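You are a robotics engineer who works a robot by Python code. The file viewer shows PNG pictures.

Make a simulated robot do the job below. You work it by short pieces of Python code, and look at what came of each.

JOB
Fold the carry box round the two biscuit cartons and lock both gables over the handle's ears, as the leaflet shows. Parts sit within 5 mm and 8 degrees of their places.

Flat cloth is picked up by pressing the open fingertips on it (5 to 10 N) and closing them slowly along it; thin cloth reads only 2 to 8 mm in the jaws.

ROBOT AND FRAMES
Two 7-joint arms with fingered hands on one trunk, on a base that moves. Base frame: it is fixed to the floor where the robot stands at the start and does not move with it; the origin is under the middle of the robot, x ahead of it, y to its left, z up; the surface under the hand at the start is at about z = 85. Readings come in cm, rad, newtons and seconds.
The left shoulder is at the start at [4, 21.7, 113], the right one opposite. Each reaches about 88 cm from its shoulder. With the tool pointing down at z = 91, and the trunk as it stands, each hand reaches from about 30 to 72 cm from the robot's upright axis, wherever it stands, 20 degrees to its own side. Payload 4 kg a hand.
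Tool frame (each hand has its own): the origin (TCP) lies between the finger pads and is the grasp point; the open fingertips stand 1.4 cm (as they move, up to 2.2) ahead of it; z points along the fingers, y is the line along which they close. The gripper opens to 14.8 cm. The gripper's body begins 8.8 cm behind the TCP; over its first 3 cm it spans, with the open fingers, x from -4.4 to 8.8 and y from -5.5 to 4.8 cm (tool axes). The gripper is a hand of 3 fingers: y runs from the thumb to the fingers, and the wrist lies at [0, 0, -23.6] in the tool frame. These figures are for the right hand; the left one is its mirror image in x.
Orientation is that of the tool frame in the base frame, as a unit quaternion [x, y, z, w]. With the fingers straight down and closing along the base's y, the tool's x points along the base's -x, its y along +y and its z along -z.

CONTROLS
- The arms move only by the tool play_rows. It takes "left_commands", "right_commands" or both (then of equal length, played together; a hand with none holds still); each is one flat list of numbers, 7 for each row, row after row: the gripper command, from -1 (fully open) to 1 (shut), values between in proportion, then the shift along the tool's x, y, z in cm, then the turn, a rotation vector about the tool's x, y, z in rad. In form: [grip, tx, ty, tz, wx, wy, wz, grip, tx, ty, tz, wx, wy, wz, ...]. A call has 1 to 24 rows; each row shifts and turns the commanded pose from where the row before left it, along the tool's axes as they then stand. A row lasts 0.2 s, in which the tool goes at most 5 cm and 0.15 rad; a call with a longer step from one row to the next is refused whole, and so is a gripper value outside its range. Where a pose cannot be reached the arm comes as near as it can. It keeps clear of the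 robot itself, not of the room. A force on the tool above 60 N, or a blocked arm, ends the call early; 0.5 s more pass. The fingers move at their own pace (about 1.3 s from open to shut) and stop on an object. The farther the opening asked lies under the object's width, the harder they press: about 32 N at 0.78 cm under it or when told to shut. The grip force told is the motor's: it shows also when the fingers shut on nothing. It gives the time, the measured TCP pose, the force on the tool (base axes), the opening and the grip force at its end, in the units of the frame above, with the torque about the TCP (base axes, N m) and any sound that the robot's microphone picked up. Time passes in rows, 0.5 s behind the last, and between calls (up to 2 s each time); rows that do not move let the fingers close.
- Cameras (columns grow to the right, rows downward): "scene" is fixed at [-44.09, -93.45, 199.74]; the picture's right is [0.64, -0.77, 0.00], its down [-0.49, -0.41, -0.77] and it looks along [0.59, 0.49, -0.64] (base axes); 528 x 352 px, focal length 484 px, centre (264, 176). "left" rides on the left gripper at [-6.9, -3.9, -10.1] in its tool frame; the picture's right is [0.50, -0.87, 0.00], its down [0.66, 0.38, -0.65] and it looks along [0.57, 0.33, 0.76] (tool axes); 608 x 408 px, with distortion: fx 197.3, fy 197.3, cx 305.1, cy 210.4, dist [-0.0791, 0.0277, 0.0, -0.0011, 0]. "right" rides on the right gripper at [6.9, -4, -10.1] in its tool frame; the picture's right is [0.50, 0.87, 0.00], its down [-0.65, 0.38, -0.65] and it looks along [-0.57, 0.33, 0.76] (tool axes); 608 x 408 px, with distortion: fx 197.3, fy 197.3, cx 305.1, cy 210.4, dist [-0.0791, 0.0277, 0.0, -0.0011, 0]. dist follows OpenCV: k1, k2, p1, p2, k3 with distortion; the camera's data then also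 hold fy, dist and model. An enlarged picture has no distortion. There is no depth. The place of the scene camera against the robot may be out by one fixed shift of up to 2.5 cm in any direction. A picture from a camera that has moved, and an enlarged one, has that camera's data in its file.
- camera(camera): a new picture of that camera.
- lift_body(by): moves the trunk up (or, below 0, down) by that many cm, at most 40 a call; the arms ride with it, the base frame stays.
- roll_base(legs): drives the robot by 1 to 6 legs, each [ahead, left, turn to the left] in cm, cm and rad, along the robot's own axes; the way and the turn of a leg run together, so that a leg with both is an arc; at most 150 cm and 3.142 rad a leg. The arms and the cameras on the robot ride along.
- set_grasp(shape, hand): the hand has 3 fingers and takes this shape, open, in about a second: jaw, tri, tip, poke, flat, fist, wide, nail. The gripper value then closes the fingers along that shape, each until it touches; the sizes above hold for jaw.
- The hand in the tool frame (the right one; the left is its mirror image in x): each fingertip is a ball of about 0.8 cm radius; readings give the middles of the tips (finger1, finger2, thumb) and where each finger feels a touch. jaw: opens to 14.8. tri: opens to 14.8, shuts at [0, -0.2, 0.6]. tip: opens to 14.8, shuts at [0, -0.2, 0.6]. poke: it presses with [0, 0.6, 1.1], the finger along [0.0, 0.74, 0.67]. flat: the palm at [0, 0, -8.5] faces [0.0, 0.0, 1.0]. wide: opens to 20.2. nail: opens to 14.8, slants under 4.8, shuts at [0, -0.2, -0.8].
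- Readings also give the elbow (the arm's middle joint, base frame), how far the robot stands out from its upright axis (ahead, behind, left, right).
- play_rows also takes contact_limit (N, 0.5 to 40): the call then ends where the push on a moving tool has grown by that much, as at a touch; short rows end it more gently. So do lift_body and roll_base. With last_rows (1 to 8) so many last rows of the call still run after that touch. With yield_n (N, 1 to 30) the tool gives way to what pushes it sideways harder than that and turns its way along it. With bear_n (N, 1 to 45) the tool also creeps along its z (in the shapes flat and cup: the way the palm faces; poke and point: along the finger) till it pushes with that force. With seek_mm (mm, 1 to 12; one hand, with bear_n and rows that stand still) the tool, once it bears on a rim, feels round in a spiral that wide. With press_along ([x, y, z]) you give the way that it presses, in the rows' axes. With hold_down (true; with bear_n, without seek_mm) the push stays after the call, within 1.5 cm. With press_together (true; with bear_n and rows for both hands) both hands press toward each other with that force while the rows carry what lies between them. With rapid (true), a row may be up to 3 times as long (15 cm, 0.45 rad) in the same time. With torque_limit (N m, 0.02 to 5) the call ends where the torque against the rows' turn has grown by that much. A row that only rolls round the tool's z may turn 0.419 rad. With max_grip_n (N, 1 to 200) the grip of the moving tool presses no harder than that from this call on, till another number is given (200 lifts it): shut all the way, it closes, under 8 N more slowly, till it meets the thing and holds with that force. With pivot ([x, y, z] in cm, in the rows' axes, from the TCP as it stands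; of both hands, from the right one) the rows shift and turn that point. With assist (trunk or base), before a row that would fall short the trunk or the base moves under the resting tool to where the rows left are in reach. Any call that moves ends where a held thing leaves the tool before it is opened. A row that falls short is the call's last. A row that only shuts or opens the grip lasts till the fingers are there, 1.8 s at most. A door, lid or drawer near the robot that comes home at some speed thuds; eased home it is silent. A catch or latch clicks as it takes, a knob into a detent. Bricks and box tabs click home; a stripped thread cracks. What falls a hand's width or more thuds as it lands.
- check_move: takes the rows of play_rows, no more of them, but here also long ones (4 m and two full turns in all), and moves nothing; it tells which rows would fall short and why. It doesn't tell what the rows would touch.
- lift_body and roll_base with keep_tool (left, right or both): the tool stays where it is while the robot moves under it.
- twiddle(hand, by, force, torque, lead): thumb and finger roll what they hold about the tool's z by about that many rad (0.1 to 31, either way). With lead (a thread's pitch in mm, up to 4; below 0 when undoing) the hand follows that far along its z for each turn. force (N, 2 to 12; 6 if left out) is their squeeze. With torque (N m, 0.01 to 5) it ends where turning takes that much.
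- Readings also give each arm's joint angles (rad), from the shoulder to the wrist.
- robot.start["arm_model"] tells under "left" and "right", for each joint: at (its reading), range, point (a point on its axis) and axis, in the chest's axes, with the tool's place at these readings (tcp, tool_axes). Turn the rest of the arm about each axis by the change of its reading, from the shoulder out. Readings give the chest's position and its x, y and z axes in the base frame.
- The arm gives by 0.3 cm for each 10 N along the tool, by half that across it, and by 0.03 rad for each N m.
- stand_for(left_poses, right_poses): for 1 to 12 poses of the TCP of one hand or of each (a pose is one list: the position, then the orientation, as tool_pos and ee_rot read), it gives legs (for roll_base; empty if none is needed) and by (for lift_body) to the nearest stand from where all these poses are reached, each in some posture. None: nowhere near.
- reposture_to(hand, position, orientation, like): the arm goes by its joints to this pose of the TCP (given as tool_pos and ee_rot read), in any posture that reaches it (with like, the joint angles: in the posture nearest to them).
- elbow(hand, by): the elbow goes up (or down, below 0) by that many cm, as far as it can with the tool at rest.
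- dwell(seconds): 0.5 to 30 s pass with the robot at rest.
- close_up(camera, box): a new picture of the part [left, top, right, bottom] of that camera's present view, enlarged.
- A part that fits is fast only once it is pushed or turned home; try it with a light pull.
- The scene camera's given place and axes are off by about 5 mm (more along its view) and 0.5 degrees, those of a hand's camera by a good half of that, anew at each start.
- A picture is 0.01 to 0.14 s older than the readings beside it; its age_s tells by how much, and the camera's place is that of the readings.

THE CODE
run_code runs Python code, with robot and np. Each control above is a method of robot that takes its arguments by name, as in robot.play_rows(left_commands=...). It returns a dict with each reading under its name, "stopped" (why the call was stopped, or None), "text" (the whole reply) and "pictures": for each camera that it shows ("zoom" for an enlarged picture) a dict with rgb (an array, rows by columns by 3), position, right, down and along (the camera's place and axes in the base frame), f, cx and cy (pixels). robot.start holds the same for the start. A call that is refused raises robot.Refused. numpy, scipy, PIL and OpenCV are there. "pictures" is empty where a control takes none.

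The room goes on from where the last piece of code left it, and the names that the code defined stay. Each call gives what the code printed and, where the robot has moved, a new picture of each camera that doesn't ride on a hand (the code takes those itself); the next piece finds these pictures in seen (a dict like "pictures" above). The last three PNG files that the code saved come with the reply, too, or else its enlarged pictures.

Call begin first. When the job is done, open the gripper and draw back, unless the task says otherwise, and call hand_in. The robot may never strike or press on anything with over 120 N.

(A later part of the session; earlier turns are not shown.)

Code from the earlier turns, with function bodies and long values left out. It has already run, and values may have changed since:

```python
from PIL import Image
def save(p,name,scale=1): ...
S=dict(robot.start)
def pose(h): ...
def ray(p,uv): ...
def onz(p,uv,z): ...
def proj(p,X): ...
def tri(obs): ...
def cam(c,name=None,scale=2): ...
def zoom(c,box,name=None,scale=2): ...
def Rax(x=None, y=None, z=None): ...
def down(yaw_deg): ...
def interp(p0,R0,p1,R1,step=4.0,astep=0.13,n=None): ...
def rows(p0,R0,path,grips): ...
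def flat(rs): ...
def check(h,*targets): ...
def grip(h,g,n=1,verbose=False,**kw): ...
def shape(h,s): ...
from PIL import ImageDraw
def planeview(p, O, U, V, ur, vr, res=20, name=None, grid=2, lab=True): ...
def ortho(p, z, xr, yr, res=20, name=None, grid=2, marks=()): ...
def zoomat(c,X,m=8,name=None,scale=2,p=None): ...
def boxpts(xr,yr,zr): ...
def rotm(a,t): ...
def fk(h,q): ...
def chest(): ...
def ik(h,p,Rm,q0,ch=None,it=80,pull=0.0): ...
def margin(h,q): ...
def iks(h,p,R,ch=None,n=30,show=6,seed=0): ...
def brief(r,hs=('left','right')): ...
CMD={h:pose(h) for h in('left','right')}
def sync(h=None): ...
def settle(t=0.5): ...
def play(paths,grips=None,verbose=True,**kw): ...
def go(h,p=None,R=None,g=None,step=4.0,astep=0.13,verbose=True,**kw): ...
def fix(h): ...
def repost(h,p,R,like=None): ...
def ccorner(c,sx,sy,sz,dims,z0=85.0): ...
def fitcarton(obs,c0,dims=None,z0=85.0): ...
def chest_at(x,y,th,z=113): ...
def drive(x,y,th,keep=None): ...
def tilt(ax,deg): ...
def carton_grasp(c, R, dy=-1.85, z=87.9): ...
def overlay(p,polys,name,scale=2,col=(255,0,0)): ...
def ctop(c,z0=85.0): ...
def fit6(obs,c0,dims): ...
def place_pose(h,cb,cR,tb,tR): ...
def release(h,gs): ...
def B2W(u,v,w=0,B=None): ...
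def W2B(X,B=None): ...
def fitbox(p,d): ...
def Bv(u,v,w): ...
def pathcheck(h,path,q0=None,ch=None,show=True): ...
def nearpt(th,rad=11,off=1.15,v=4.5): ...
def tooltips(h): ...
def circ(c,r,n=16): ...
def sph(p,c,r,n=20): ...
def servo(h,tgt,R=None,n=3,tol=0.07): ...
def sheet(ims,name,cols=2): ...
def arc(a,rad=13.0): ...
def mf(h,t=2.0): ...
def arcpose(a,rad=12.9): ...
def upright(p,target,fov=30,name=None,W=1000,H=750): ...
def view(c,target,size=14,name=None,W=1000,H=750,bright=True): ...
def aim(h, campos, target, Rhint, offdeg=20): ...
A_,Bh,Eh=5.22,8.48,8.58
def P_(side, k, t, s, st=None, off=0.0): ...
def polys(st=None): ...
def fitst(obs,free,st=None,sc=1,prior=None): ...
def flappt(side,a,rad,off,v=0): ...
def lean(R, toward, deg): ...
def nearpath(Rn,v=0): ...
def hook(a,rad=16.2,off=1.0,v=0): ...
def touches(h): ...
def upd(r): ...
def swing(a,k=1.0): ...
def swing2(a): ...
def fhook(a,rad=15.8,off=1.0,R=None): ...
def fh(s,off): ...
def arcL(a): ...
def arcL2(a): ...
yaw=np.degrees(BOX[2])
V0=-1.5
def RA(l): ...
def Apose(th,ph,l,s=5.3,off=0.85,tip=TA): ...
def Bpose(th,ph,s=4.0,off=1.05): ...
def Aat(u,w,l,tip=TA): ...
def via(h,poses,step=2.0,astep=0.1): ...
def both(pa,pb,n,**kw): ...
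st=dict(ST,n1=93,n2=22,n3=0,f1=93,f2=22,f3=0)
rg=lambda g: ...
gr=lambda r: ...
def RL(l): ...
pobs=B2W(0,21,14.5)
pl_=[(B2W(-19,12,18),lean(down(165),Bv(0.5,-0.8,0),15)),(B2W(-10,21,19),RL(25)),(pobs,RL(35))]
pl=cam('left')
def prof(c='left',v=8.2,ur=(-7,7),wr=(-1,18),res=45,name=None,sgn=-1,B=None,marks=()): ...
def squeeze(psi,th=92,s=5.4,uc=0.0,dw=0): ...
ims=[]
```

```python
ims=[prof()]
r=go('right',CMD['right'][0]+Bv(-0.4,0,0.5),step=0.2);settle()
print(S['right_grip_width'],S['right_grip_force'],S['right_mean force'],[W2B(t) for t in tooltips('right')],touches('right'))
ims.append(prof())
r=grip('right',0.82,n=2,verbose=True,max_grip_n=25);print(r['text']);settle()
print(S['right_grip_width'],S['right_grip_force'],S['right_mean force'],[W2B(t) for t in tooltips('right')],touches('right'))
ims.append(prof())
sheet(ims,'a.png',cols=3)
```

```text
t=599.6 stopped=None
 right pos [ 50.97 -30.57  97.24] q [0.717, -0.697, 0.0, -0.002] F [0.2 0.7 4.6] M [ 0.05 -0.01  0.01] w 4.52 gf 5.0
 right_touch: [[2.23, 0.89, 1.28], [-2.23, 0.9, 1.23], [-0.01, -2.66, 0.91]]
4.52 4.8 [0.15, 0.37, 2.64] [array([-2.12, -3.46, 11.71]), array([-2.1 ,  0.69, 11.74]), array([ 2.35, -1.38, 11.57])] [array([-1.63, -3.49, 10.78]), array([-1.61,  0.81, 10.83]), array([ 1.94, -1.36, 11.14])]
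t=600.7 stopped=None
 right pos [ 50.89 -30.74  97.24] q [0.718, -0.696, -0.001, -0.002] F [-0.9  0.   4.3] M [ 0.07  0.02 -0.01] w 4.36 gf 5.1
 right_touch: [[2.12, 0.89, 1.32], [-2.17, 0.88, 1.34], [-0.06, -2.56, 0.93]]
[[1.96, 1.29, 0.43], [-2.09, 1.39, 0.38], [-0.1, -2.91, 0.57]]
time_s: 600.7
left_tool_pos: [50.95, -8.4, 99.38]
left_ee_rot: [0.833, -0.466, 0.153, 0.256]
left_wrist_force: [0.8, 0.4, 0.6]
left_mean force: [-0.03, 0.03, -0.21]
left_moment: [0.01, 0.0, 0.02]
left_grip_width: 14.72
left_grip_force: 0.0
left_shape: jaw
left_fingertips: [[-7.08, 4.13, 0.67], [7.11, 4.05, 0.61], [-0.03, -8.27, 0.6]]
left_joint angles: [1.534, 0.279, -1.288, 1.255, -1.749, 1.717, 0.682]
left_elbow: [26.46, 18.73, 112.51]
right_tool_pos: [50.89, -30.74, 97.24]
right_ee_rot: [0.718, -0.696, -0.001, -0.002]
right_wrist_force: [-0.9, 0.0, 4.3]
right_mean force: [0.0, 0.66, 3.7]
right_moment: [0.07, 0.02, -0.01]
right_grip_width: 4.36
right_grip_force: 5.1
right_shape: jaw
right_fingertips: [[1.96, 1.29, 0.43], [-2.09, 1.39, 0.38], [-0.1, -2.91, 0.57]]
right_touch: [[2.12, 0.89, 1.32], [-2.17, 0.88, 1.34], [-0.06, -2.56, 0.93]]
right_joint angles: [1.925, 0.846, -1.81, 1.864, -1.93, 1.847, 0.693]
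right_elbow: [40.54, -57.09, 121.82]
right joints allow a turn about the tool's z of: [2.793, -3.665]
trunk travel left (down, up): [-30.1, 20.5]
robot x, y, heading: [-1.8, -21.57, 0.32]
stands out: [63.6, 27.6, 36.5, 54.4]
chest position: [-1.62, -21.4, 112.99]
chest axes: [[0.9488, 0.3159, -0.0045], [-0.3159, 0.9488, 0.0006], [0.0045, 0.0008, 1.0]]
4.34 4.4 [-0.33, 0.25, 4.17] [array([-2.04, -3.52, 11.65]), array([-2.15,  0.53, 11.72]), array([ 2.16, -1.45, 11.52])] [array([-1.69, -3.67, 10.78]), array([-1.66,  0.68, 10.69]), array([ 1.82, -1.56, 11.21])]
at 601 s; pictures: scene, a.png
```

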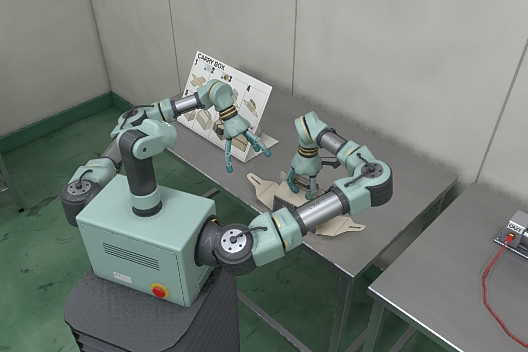

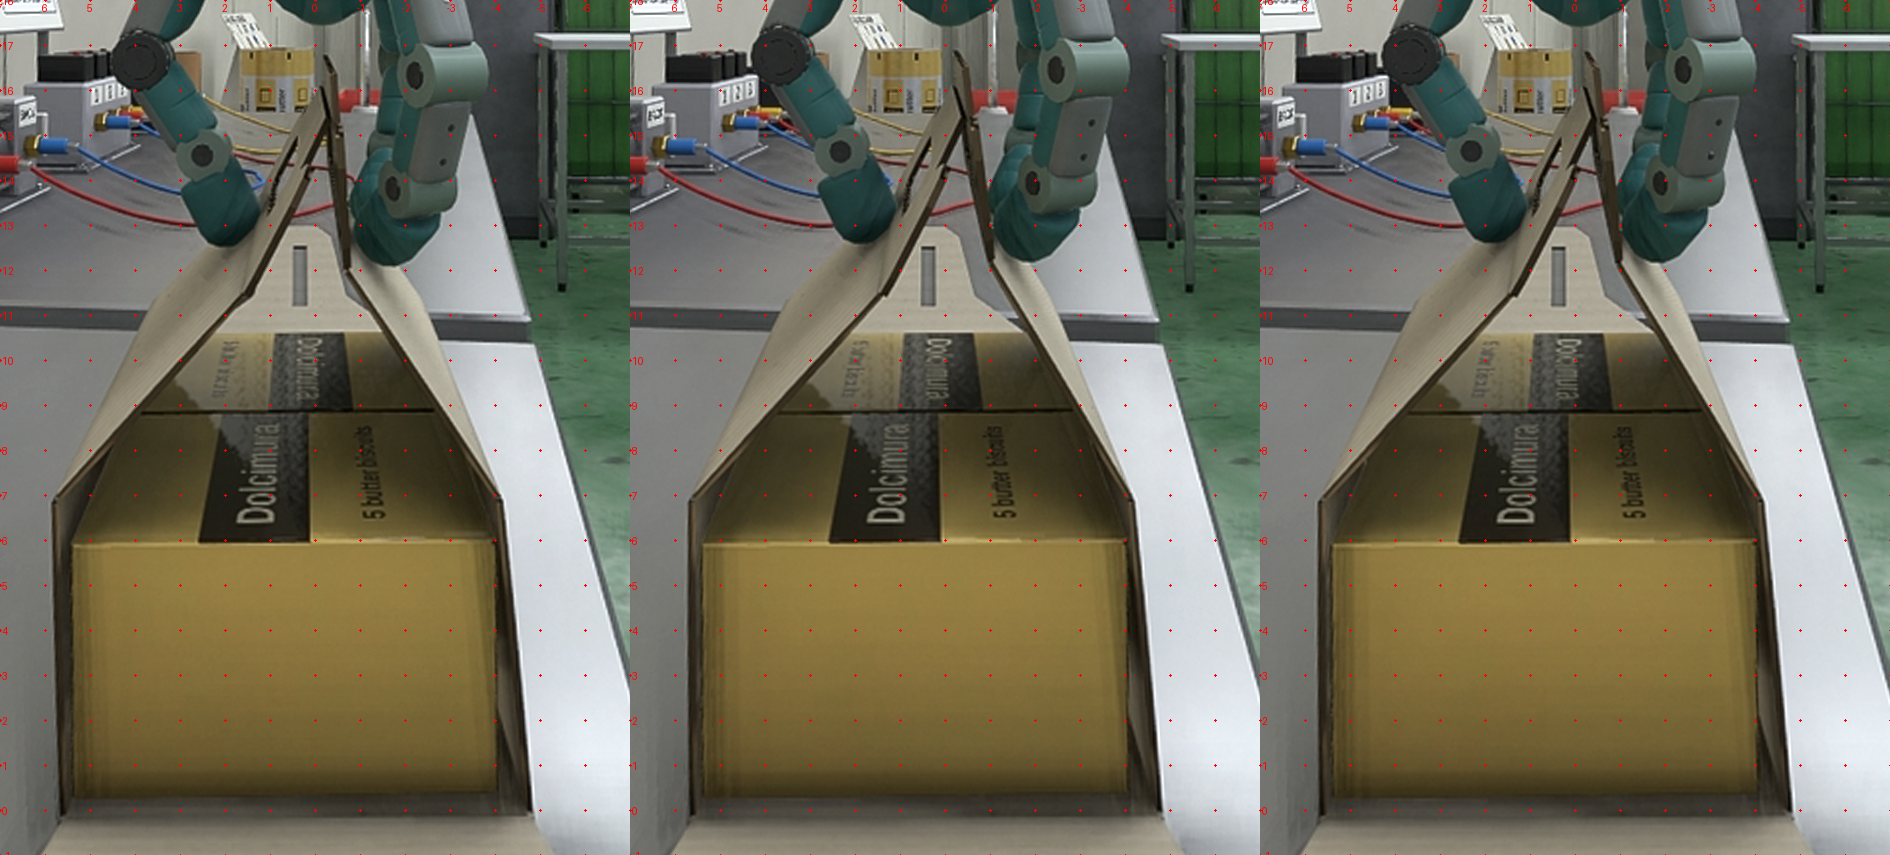

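```python
def stat(h='right'): print('w',S[h+'_grip_width'],'gf',S[h+'_grip_force'],'F',S.get(h+'_mean force'),[W2B(t) for t in tooltips(h)],touches(h))
settle(3);stat()
r=grip('right',0.33,n=3);settle();stat()
ims=[prof(wr=(4,18))]
r=grip('right',0.62,n=1);settle();stat()
ims.append(prof(wr=(4,18)))
sheet(ims,'a.png',cols=2)
```

```text
w 4.34 gf 5.2 F [-0.47, 0.48, 4.17] [array([-2.03, -3.52, 11.65]), array([-2.13,  0.53, 11.72]), array([ 2.17, -1.46, 11.52])] [array([-1.57, -3.68, 10.78]), array([-1.61,  0.51, 10.7 ]), array([ 1.88, -1.53, 11.22])]
w 4.71 gf 1.6 F [-0.67, -0.07, 2.64] [array([-2.2 , -4.05, 11.65]), array([-2.22,  0.8 , 11.71]), array([ 2.43, -1.6 , 11.54])] [array([-1.72, -4.19, 10.78]), array([-1.87,  1.  , 10.83]), array([ 2.15, -1.63, 11.17])]
w 4.66 gf 4.6 F [-0.17, 0.26, 2.24] [array([-2.11, -4.  , 11.75]), array([-2.23,  0.74, 11.77]), array([ 2.34, -1.69, 11.67])] [array([-1.71, -4.08, 10.7 ]), array([-1.79,  0.84, 10.73]), array([ 1.91, -1.72, 11.23])]
at 608 s; pictures: scene, a.png
```

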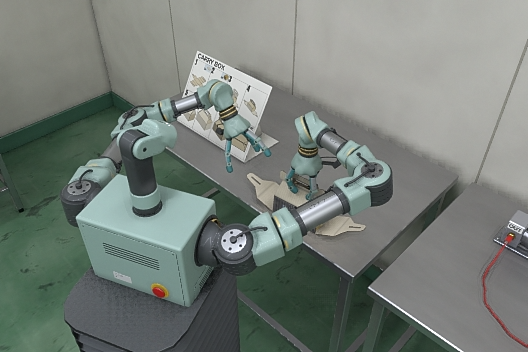

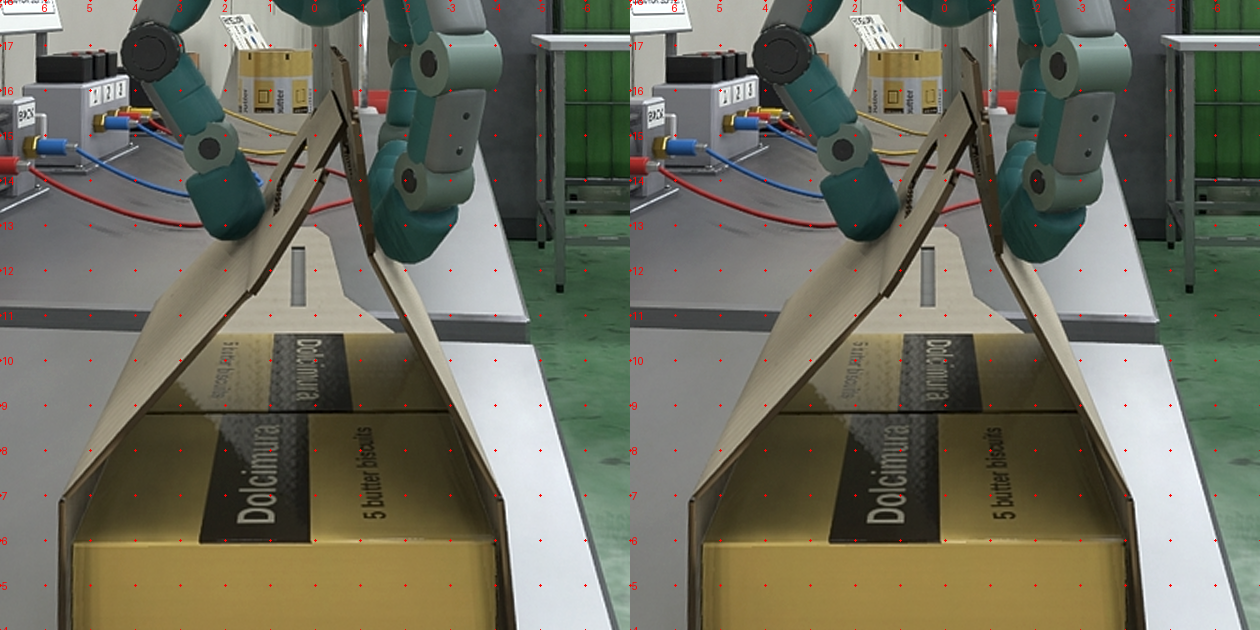

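```python
r=grip('right',0.28,n=2);settle();stat()
r=go('right',CMD['right'][0]+Bv(-0.1,0,1.0),step=0.25);settle();stat()
ims=[prof(wr=(4,18))]
r=grip('right',0.62,n=1,max_grip_n=25);settle();stat()
ims.append(prof(wr=(4,18)))
sheet(ims,'a.png',cols=2)
```

```text
w 4.97 gf 1.8 F [-0.99, -0.24, 2.18] [array([-2.21, -4.19, 11.56]), array([-2.21,  0.77, 11.68]), array([ 2.72, -1.68, 11.47])] [array([-1.82, -4.22, 10.72]), array([-1.83,  0.89, 10.76]), array([ 2.16, -1.59, 11.07])]
t=613.1 stopped=None
 right pos [ 50.78 -30.74  98.24] q [0.718, -0.697, 0.0, -0.002] F [-0.4  0.  -0.5] M [-0.04 -0.04  0.01] w 4.86 gf 1.6
 right_touch: [None, [-2.76, 1.02, 1.52], [-0.08, -2.71, 1.0]]
w 4.86 gf 0.6 F [0.46, -0.44, 0.13] [array([-2.52, -4.31, 12.57]), array([-2.41,  1.1 , 12.59]), array([ 2.48, -1.53, 12.46])] [None, array([-1.97,  1.24, 11.56]), array([ 1.84, -1.51, 12.1 ])]
w 3.76 gf 5.1 F [0.6, 0.76, 1.17] [array([-1.96, -3.26, 12.63]), array([-2.05,  0.32, 12.7 ]), array([ 1.94, -1.5 , 12.61])] [array([-1.38, -3.38, 11.79]), array([-1.4 ,  0.32, 11.87]), array([ 1.34, -1.52, 12.14])]
at 616 s; pictures: scene, a.png
```

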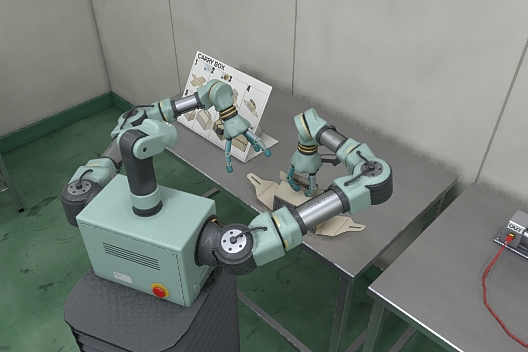

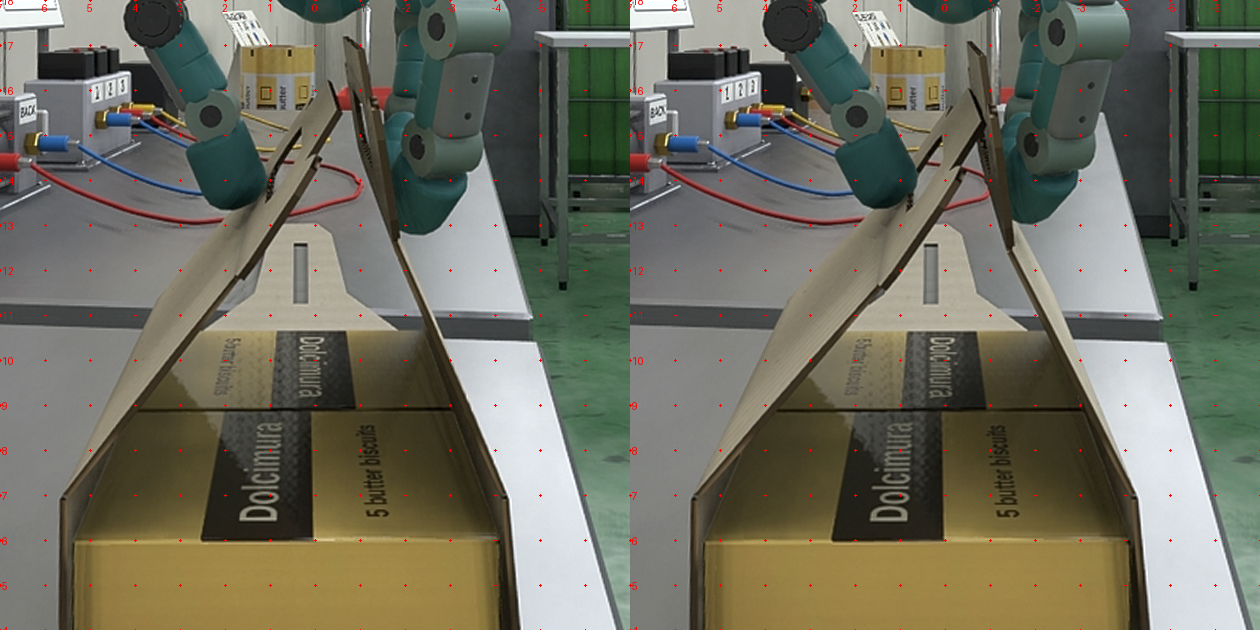

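```python
ims=[]
p0=CMD['right'][0].copy()
for dz in (-0.6,-1.2,-1.8,-1.0):
    r=go('right',p0+Bv(0.15,0,dz),g=0.9,step=0.15,verbose=False,contact_limit=14);settle();print(dz);stat()
    ims.append(prof(wr=(4,18)))
sheet(ims,'a.png',cols=2)
```

```text
-0.6
w 3.77 gf 5.0 F [-1.45, 0.28, 6.9] [array([-1.78, -3.19, 12.39]), array([-1.81,  0.23, 12.32]), array([ 1.88, -1.43, 12.32])] [array([-1.26, -3.11, 11.41]), array([-1.41,  0.21, 11.44]), array([ 1.19, -1.45, 11.88])]
-1.2
w 3.75 gf 4.9 F [-1.52, 0.12, 9.84] [array([-1.86, -3.13, 12.04]), array([-1.81,  0.  , 11.99]), array([ 1.61, -1.55, 11.9 ])] [array([-1.31, -3.07, 11.09]), array([-1.35,  0.05, 11.09]), array([ 1.11, -1.52, 11.72])]
-1.8
w 3.71 gf 5.4 F [-1.26, -0.53, 10.74] [array([-1.89, -2.98, 11.59]), array([-1.81,  0.13, 11.59]), array([ 1.56, -1.36, 11.52])] [array([-1.36, -2.97, 10.57]), array([-1.36,  0.14, 10.69]), array([ 0.87, -1.35, 11.25])]
-1.0
w 3.17 gf 4.7 F [-1.11, 0.94, 3.26] [array([-1.71, -3.17, 11.84]), array([-1.91,  0.01, 11.8 ]), array([ 1.66, -1.46, 11.67])] [array([-1.18, -3.03, 10.85]), array([-1.35,  0.19, 10.86]), array([ 1.22, -1.47, 11.34])]
at 623 s; pictures: scene, a.png
```

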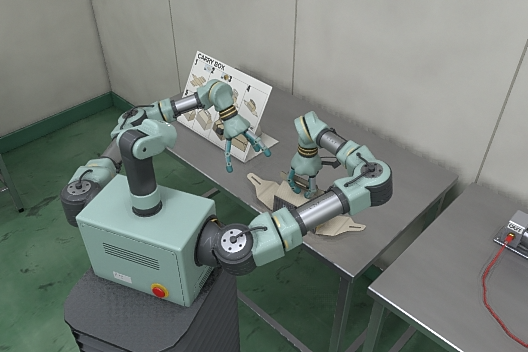

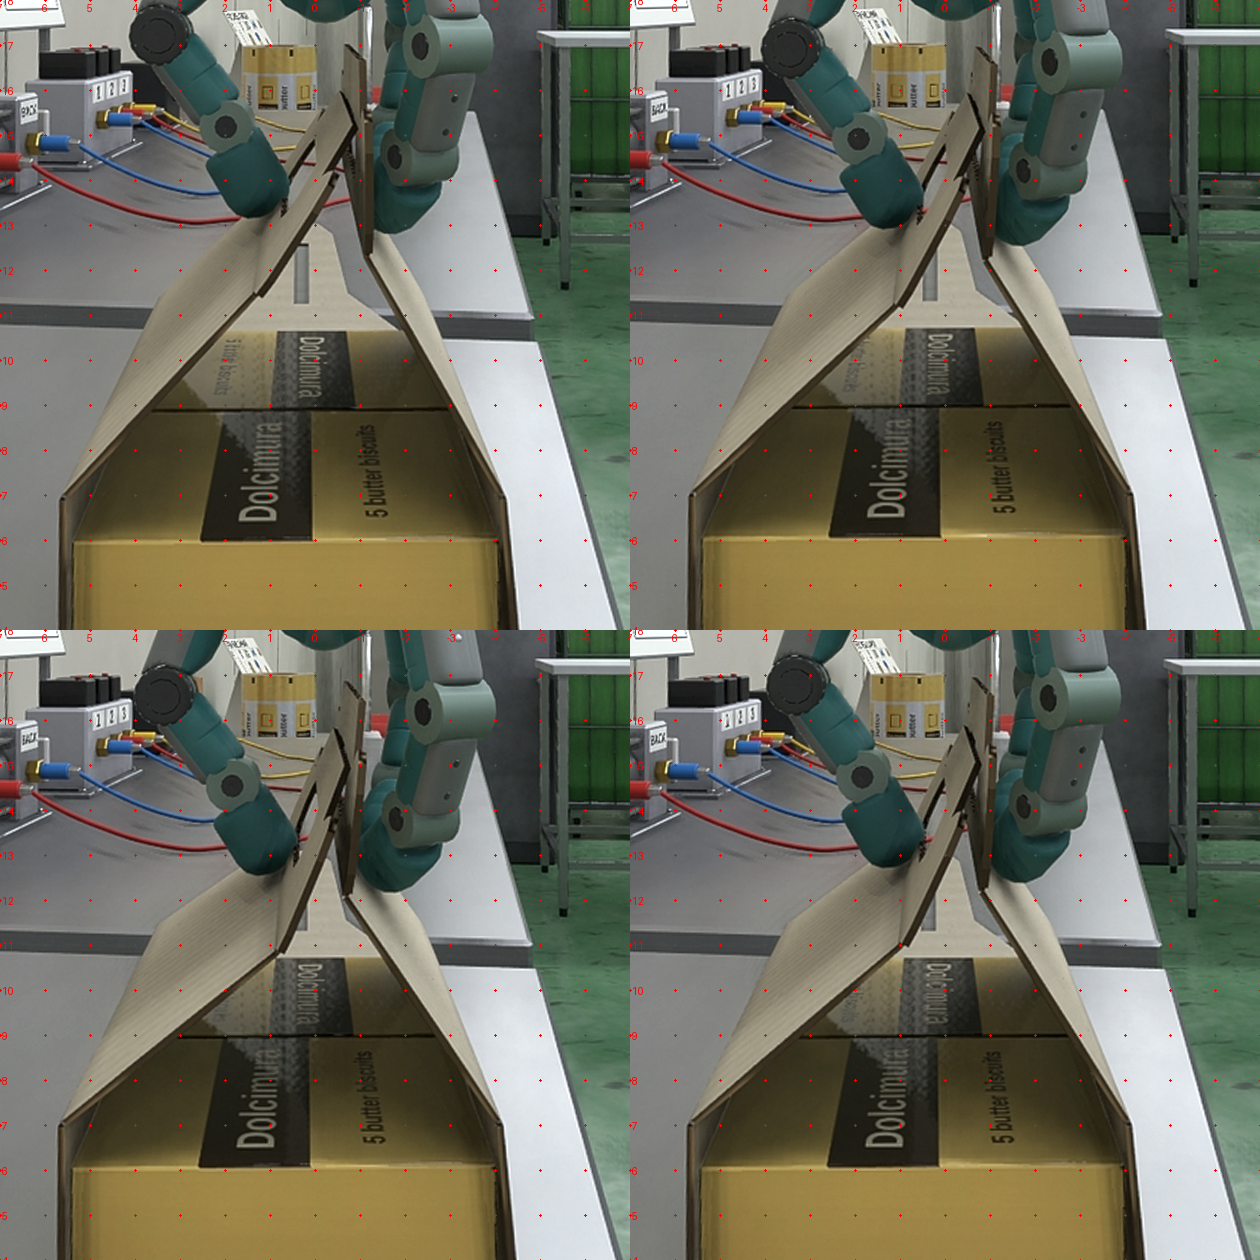

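```python
def mid(h='right'):
    t=tooltips(h);return ((t[0]+t[1])/2+t[2])/2
def tiltto(l,d=(0,0,0),**kw):
    p,R=CMD['right'];m=p+R.apply(pose('right')[1].inv().apply(mid()-pose('right')[0]));Rn_=RA(l)
    return go('right',m+Bv(*d)+(Rn_*R.inv()).apply(p-m),Rn_,step=0.15,astep=0.025,verbose=False,contact_limit=14,**kw)
ims=[]
for l,d in [(-14,(0.2,0,-0.3)),(-18,(0.2,0,-0.7)),(-18,(0,0,0.8))]:
    r=tiltto(l,d);settle();print(l,d);stat();ims.append(prof())
sheet(ims,'a.png',cols=3)
```

```text
-14 (0.2, 0, -0.3)
w 1.75 gf 15.2 F [-0.58, -0.02, 5.65] [array([-0.88, -2.05, 11.65]), array([-0.9 , -0.93, 11.66]), array([ 0.46, -1.54, 11.9 ])] [None, None, array([ 0.71, -1.74, 11.03])]
-18 (0.2, 0, -0.7)
w 1.71 gf 25.1 F [0.64, 0.41, 8.28] [array([-0.36, -1.98, 11.23]), array([-0.4 , -1.01, 11.21]), array([ 0.82, -1.47, 11.25])] [None, None, array([ 0.94, -1.62, 10.63])]
-18 (0, 0, 0.8)
w 1.62 gf 24.7 F [-1.51, -0.27, 1.64] [array([-0.4 , -1.95, 11.69]), array([-0.6 , -0.98, 11.54]), array([ 0.69, -1.43, 11.92])] [None, None, array([ 0.84, -1.68, 11.1 ])]
at 631 s; pictures: scene, a.png
```

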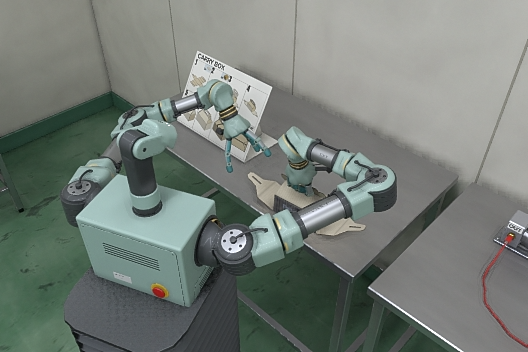

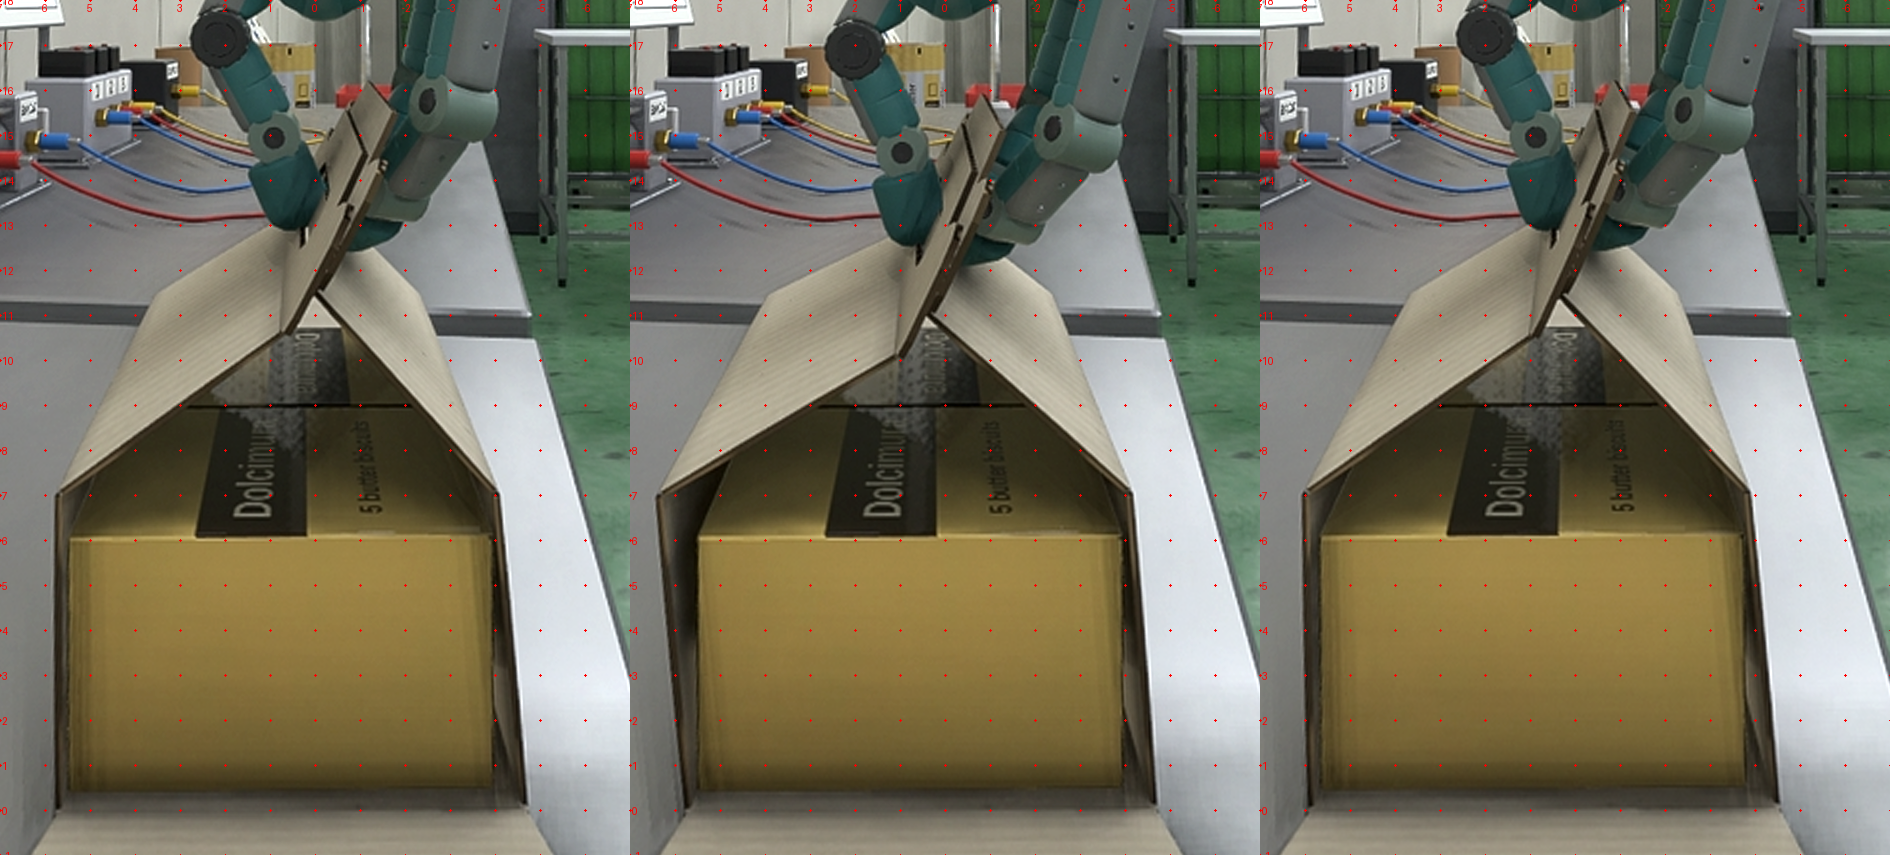

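```python
ims=[]
for l,d in [(-4,(0.1,0,-0.3)),(8,(0.1,0,-0.2)),(18,(0.1,0,-0.1))]:
    r=tiltto(l,d);settle();print(l,d);stat();ims.append(prof())
sheet(ims,'a.png',cols=3)
```

```text
-4 (0.1, 0, -0.3)
w 1.61 gf 24.7 F [0.48, -0.09, 4.96] [array([-0.31, -2.02, 11.64]), array([-0.54, -1.05, 11.54]), array([ 0.72, -1.5 , 11.49])] [None, None, array([ 0.76, -1.72, 10.71])]
8 (0.1, 0, -0.2)
w 1.53 gf 24.7 F [1.36, 0.91, 3.69] [array([-0.25, -1.96, 11.66]), array([-0.16, -0.94, 11.6 ]), array([ 0.86, -1.43, 11.28])] [None, None, array([ 0.8 , -1.55, 10.56])]
18 (0.1, 0, -0.1)
w 1.41 gf 25.4 F [0.73, -0.23, 4.06] [array([-0.11, -2.  , 11.44]), array([-0.05, -0.9 , 11.44]), array([ 0.9 , -1.4 , 10.95])] [None, None, array([ 0.61, -1.59, 10.3 ])]
at 639 s; pictures: scene, a.png
```

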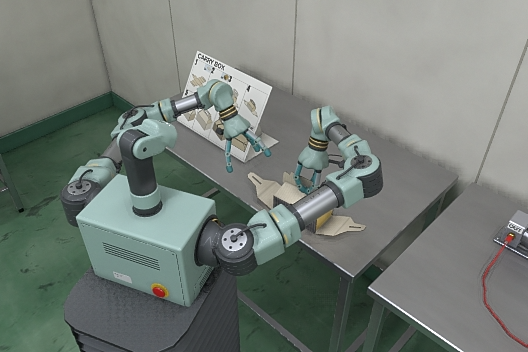

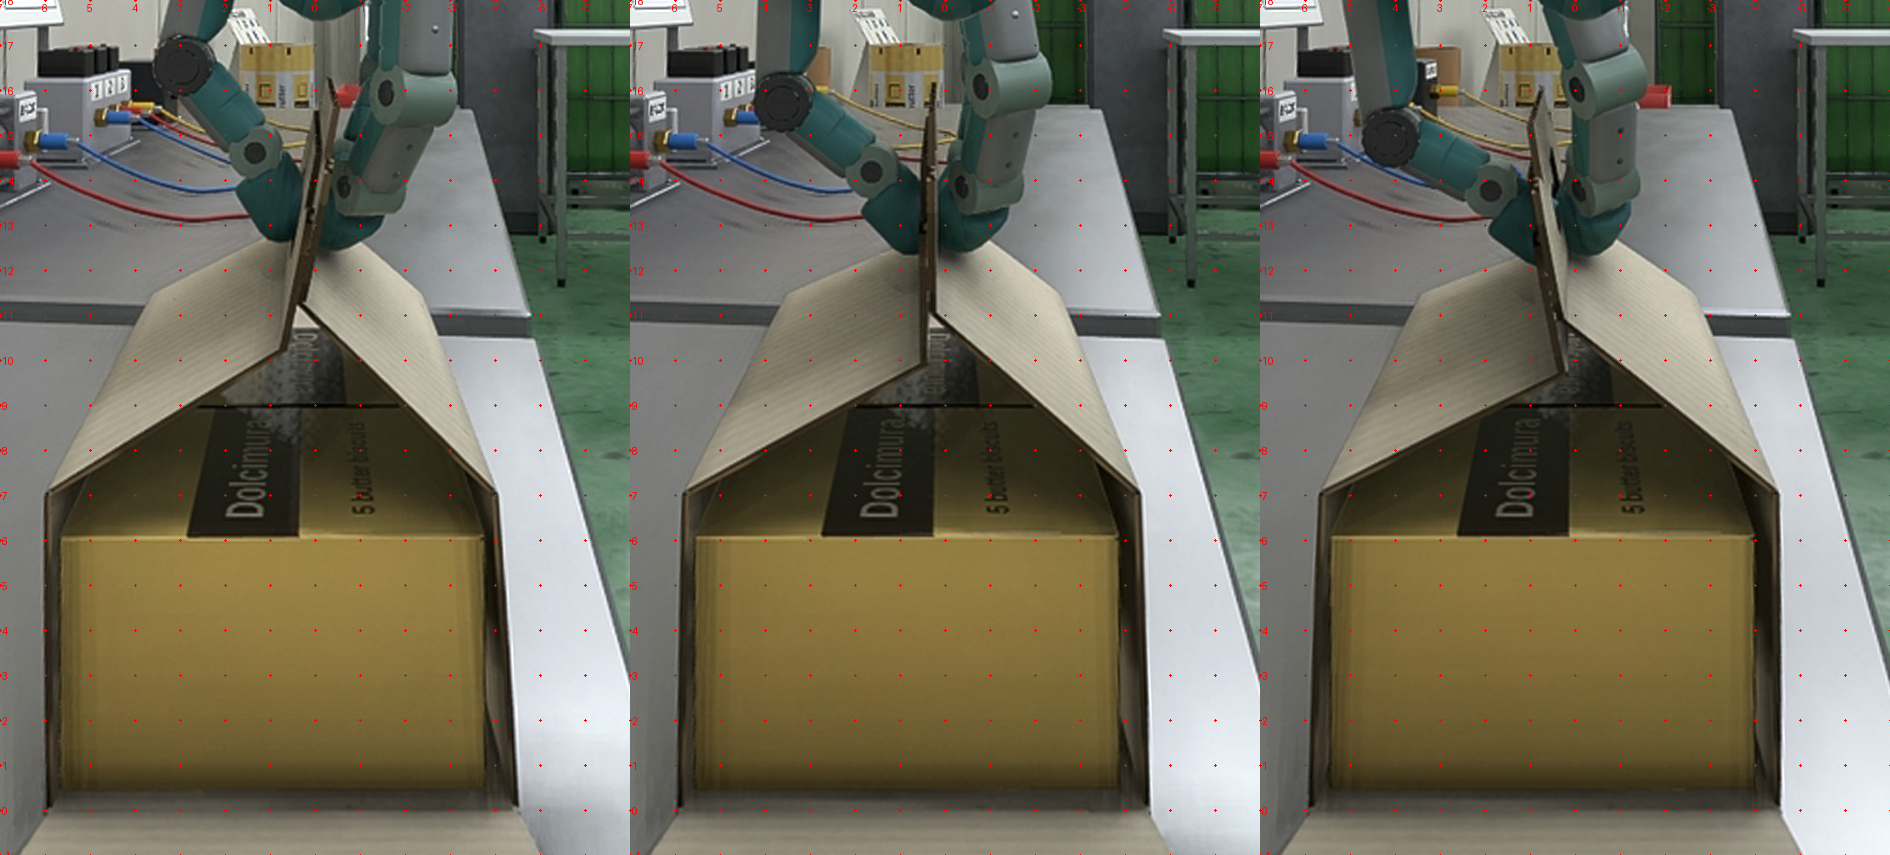

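```python
r=tiltto(0,(0,0,0.5));settle();stat()
uc=0.45
p=B2W(uc+1.8-2.4,V0,12.6)
r=play({'right':interp(*CMD['right'],p,RA(0),n=6)},{'right':[0.8,0.8,0.68,0.68,0.55,0.55]},verbose=False);settle();stat()
ims=[prof()]
for w in (12.0,11.4):
    r=go('right',B2W(uc+1.8-2.4,V0,w),RA(0),step=0.15,verbose=False,contact_limit=14);settle();stat();ims.append(prof())
sheet(ims,'a.png',cols=3)
```

```text
w 1.4 gf 24.7 F [-0.83, 0.08, 0.36] [array([-0.1 , -1.89, 11.66]), array([-0.17, -0.9 , 11.78]), array([ 0.85, -1.47, 11.46])] [None, None, array([ 0.74, -1.53, 11.16])]
w 2.08 gf 1.5 F [-0.16, -0.1, 0.44] [array([-0.99, -2.59, 12.32]), array([-0.93, -0.41, 12.49]), array([ 1.52, -1.49, 12.4 ])] [None, None, array([ 1.62, -1.27, 12.46])]
w 1.71 gf 0.5 F [-1.12, 0.38, 1.7] [array([-0.99, -2.62, 11.59]), array([-1.04, -0.27, 11.7 ]), array([ 1.34, -1.42, 11.71])] [None, None, array([ 1.51, -1.12, 11.54])]
w 1.72 gf 0.9 F [-0.66, 0.97, 3.02] [array([-0.96, -2.67, 11.02]), array([-1.01, -0.31, 11.13]), array([ 1.37, -1.46, 11.14])] [array([-0.38, -2.81, 10.08]), array([-0.39, -0.17, 10.21]), array([ 1.58, -1.14, 10.75])]
at 649 s; pictures: scene, a.png
```

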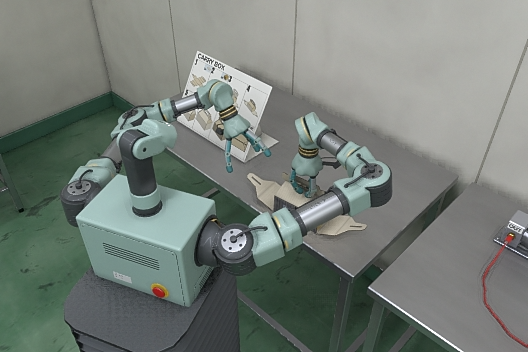

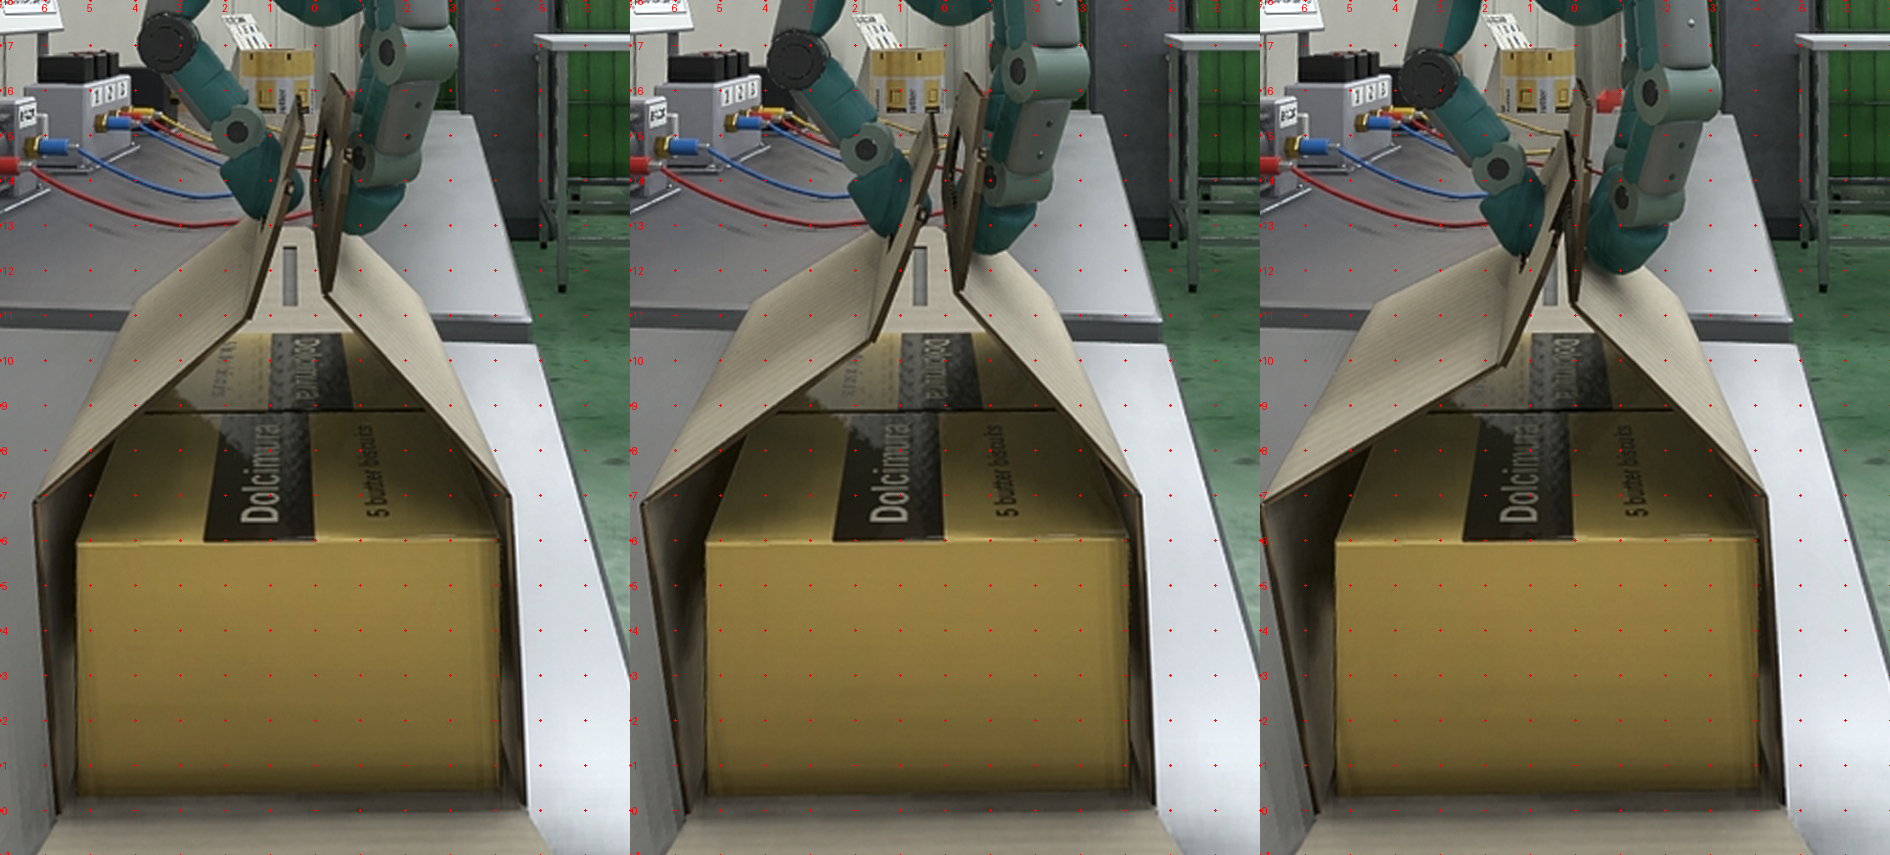

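```python
import inspect
settle(0.5)
stat('right'); stat('left')
prof(name='p.png')
pr=cam('right','r.png')
pl=cam('left','l.png')
print(S.keys())
```

```text
w 1.72 gf 0.3 F [-1.15, 0.67, 2.45] [array([-0.96, -2.67, 11.02]), array([-1.01, -0.31, 11.13]), array([ 1.37, -1.46, 11.14])] [array([-0.43, -2.8 , 10.12]), array([-0.37, -0.13, 10.19]), array([ 1.53, -1.14, 10.77])]
w 14.72 gf 0.1 F [-0.06, 0.06, 0.16] [array([-7.05, 23.83, 11.3 ]), array([ 0.1 , 13.78, 18.33]), array([ 7.22, 23.93, 11.31])] []
dict_keys(['stopped', 'text', 'time_s', 'left_tool_pos', 'left_ee_rot', 'left_wrist_force', 'left_moment', 'left_grip_width', 'left_grip_force', 'left_shape', 'left_fingertips', 'left_joint angles', 'left_elbow', 'right_tool_pos', 'right_ee_rot', 'right_wrist_force', 'right_moment', 'right_grip_width', 'right_grip_force', 'right_shape', 'right_fingertips', 'right_joint angles', 'right_elbow', 'trunk travel left (down, up)', 'robot x, y, heading', 'stands out', 'chest position', 'chest axes', 'pictures', 'arm_model', "left joints allow a turn about the tool's z of", 'left_mean force', 'right_mean force', "right joints allow a turn about the tool's z of", 'right hand out of reach, approached as far as the arm can', 'stopped in row 15 (right hand)', 'cut short', 'stopped in row 8 (right hand)', 'stopped in row 12 (right hand)', 'stopped in row 11 (right hand)', 'stopped in row 23 (right hand)', 'stopped in row 13 (right hand)', 'stopped in row 4 (right hand)', 'stopped in row 9 (right hand)', 'stopped in row 3 (right hand)', 'stopped in row 1 (right hand)', 'stopped in row 8 (left hand)', 'left_still pressing with', 'stopped in row 7 (left hand)', 'stopped in row 6 (right hand)', 'right_still pressing with', 'stopped in row 9 (left hand)', 'right_touch'])
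at 650 s; pictures: scene, p.png, r.png, l.png
```

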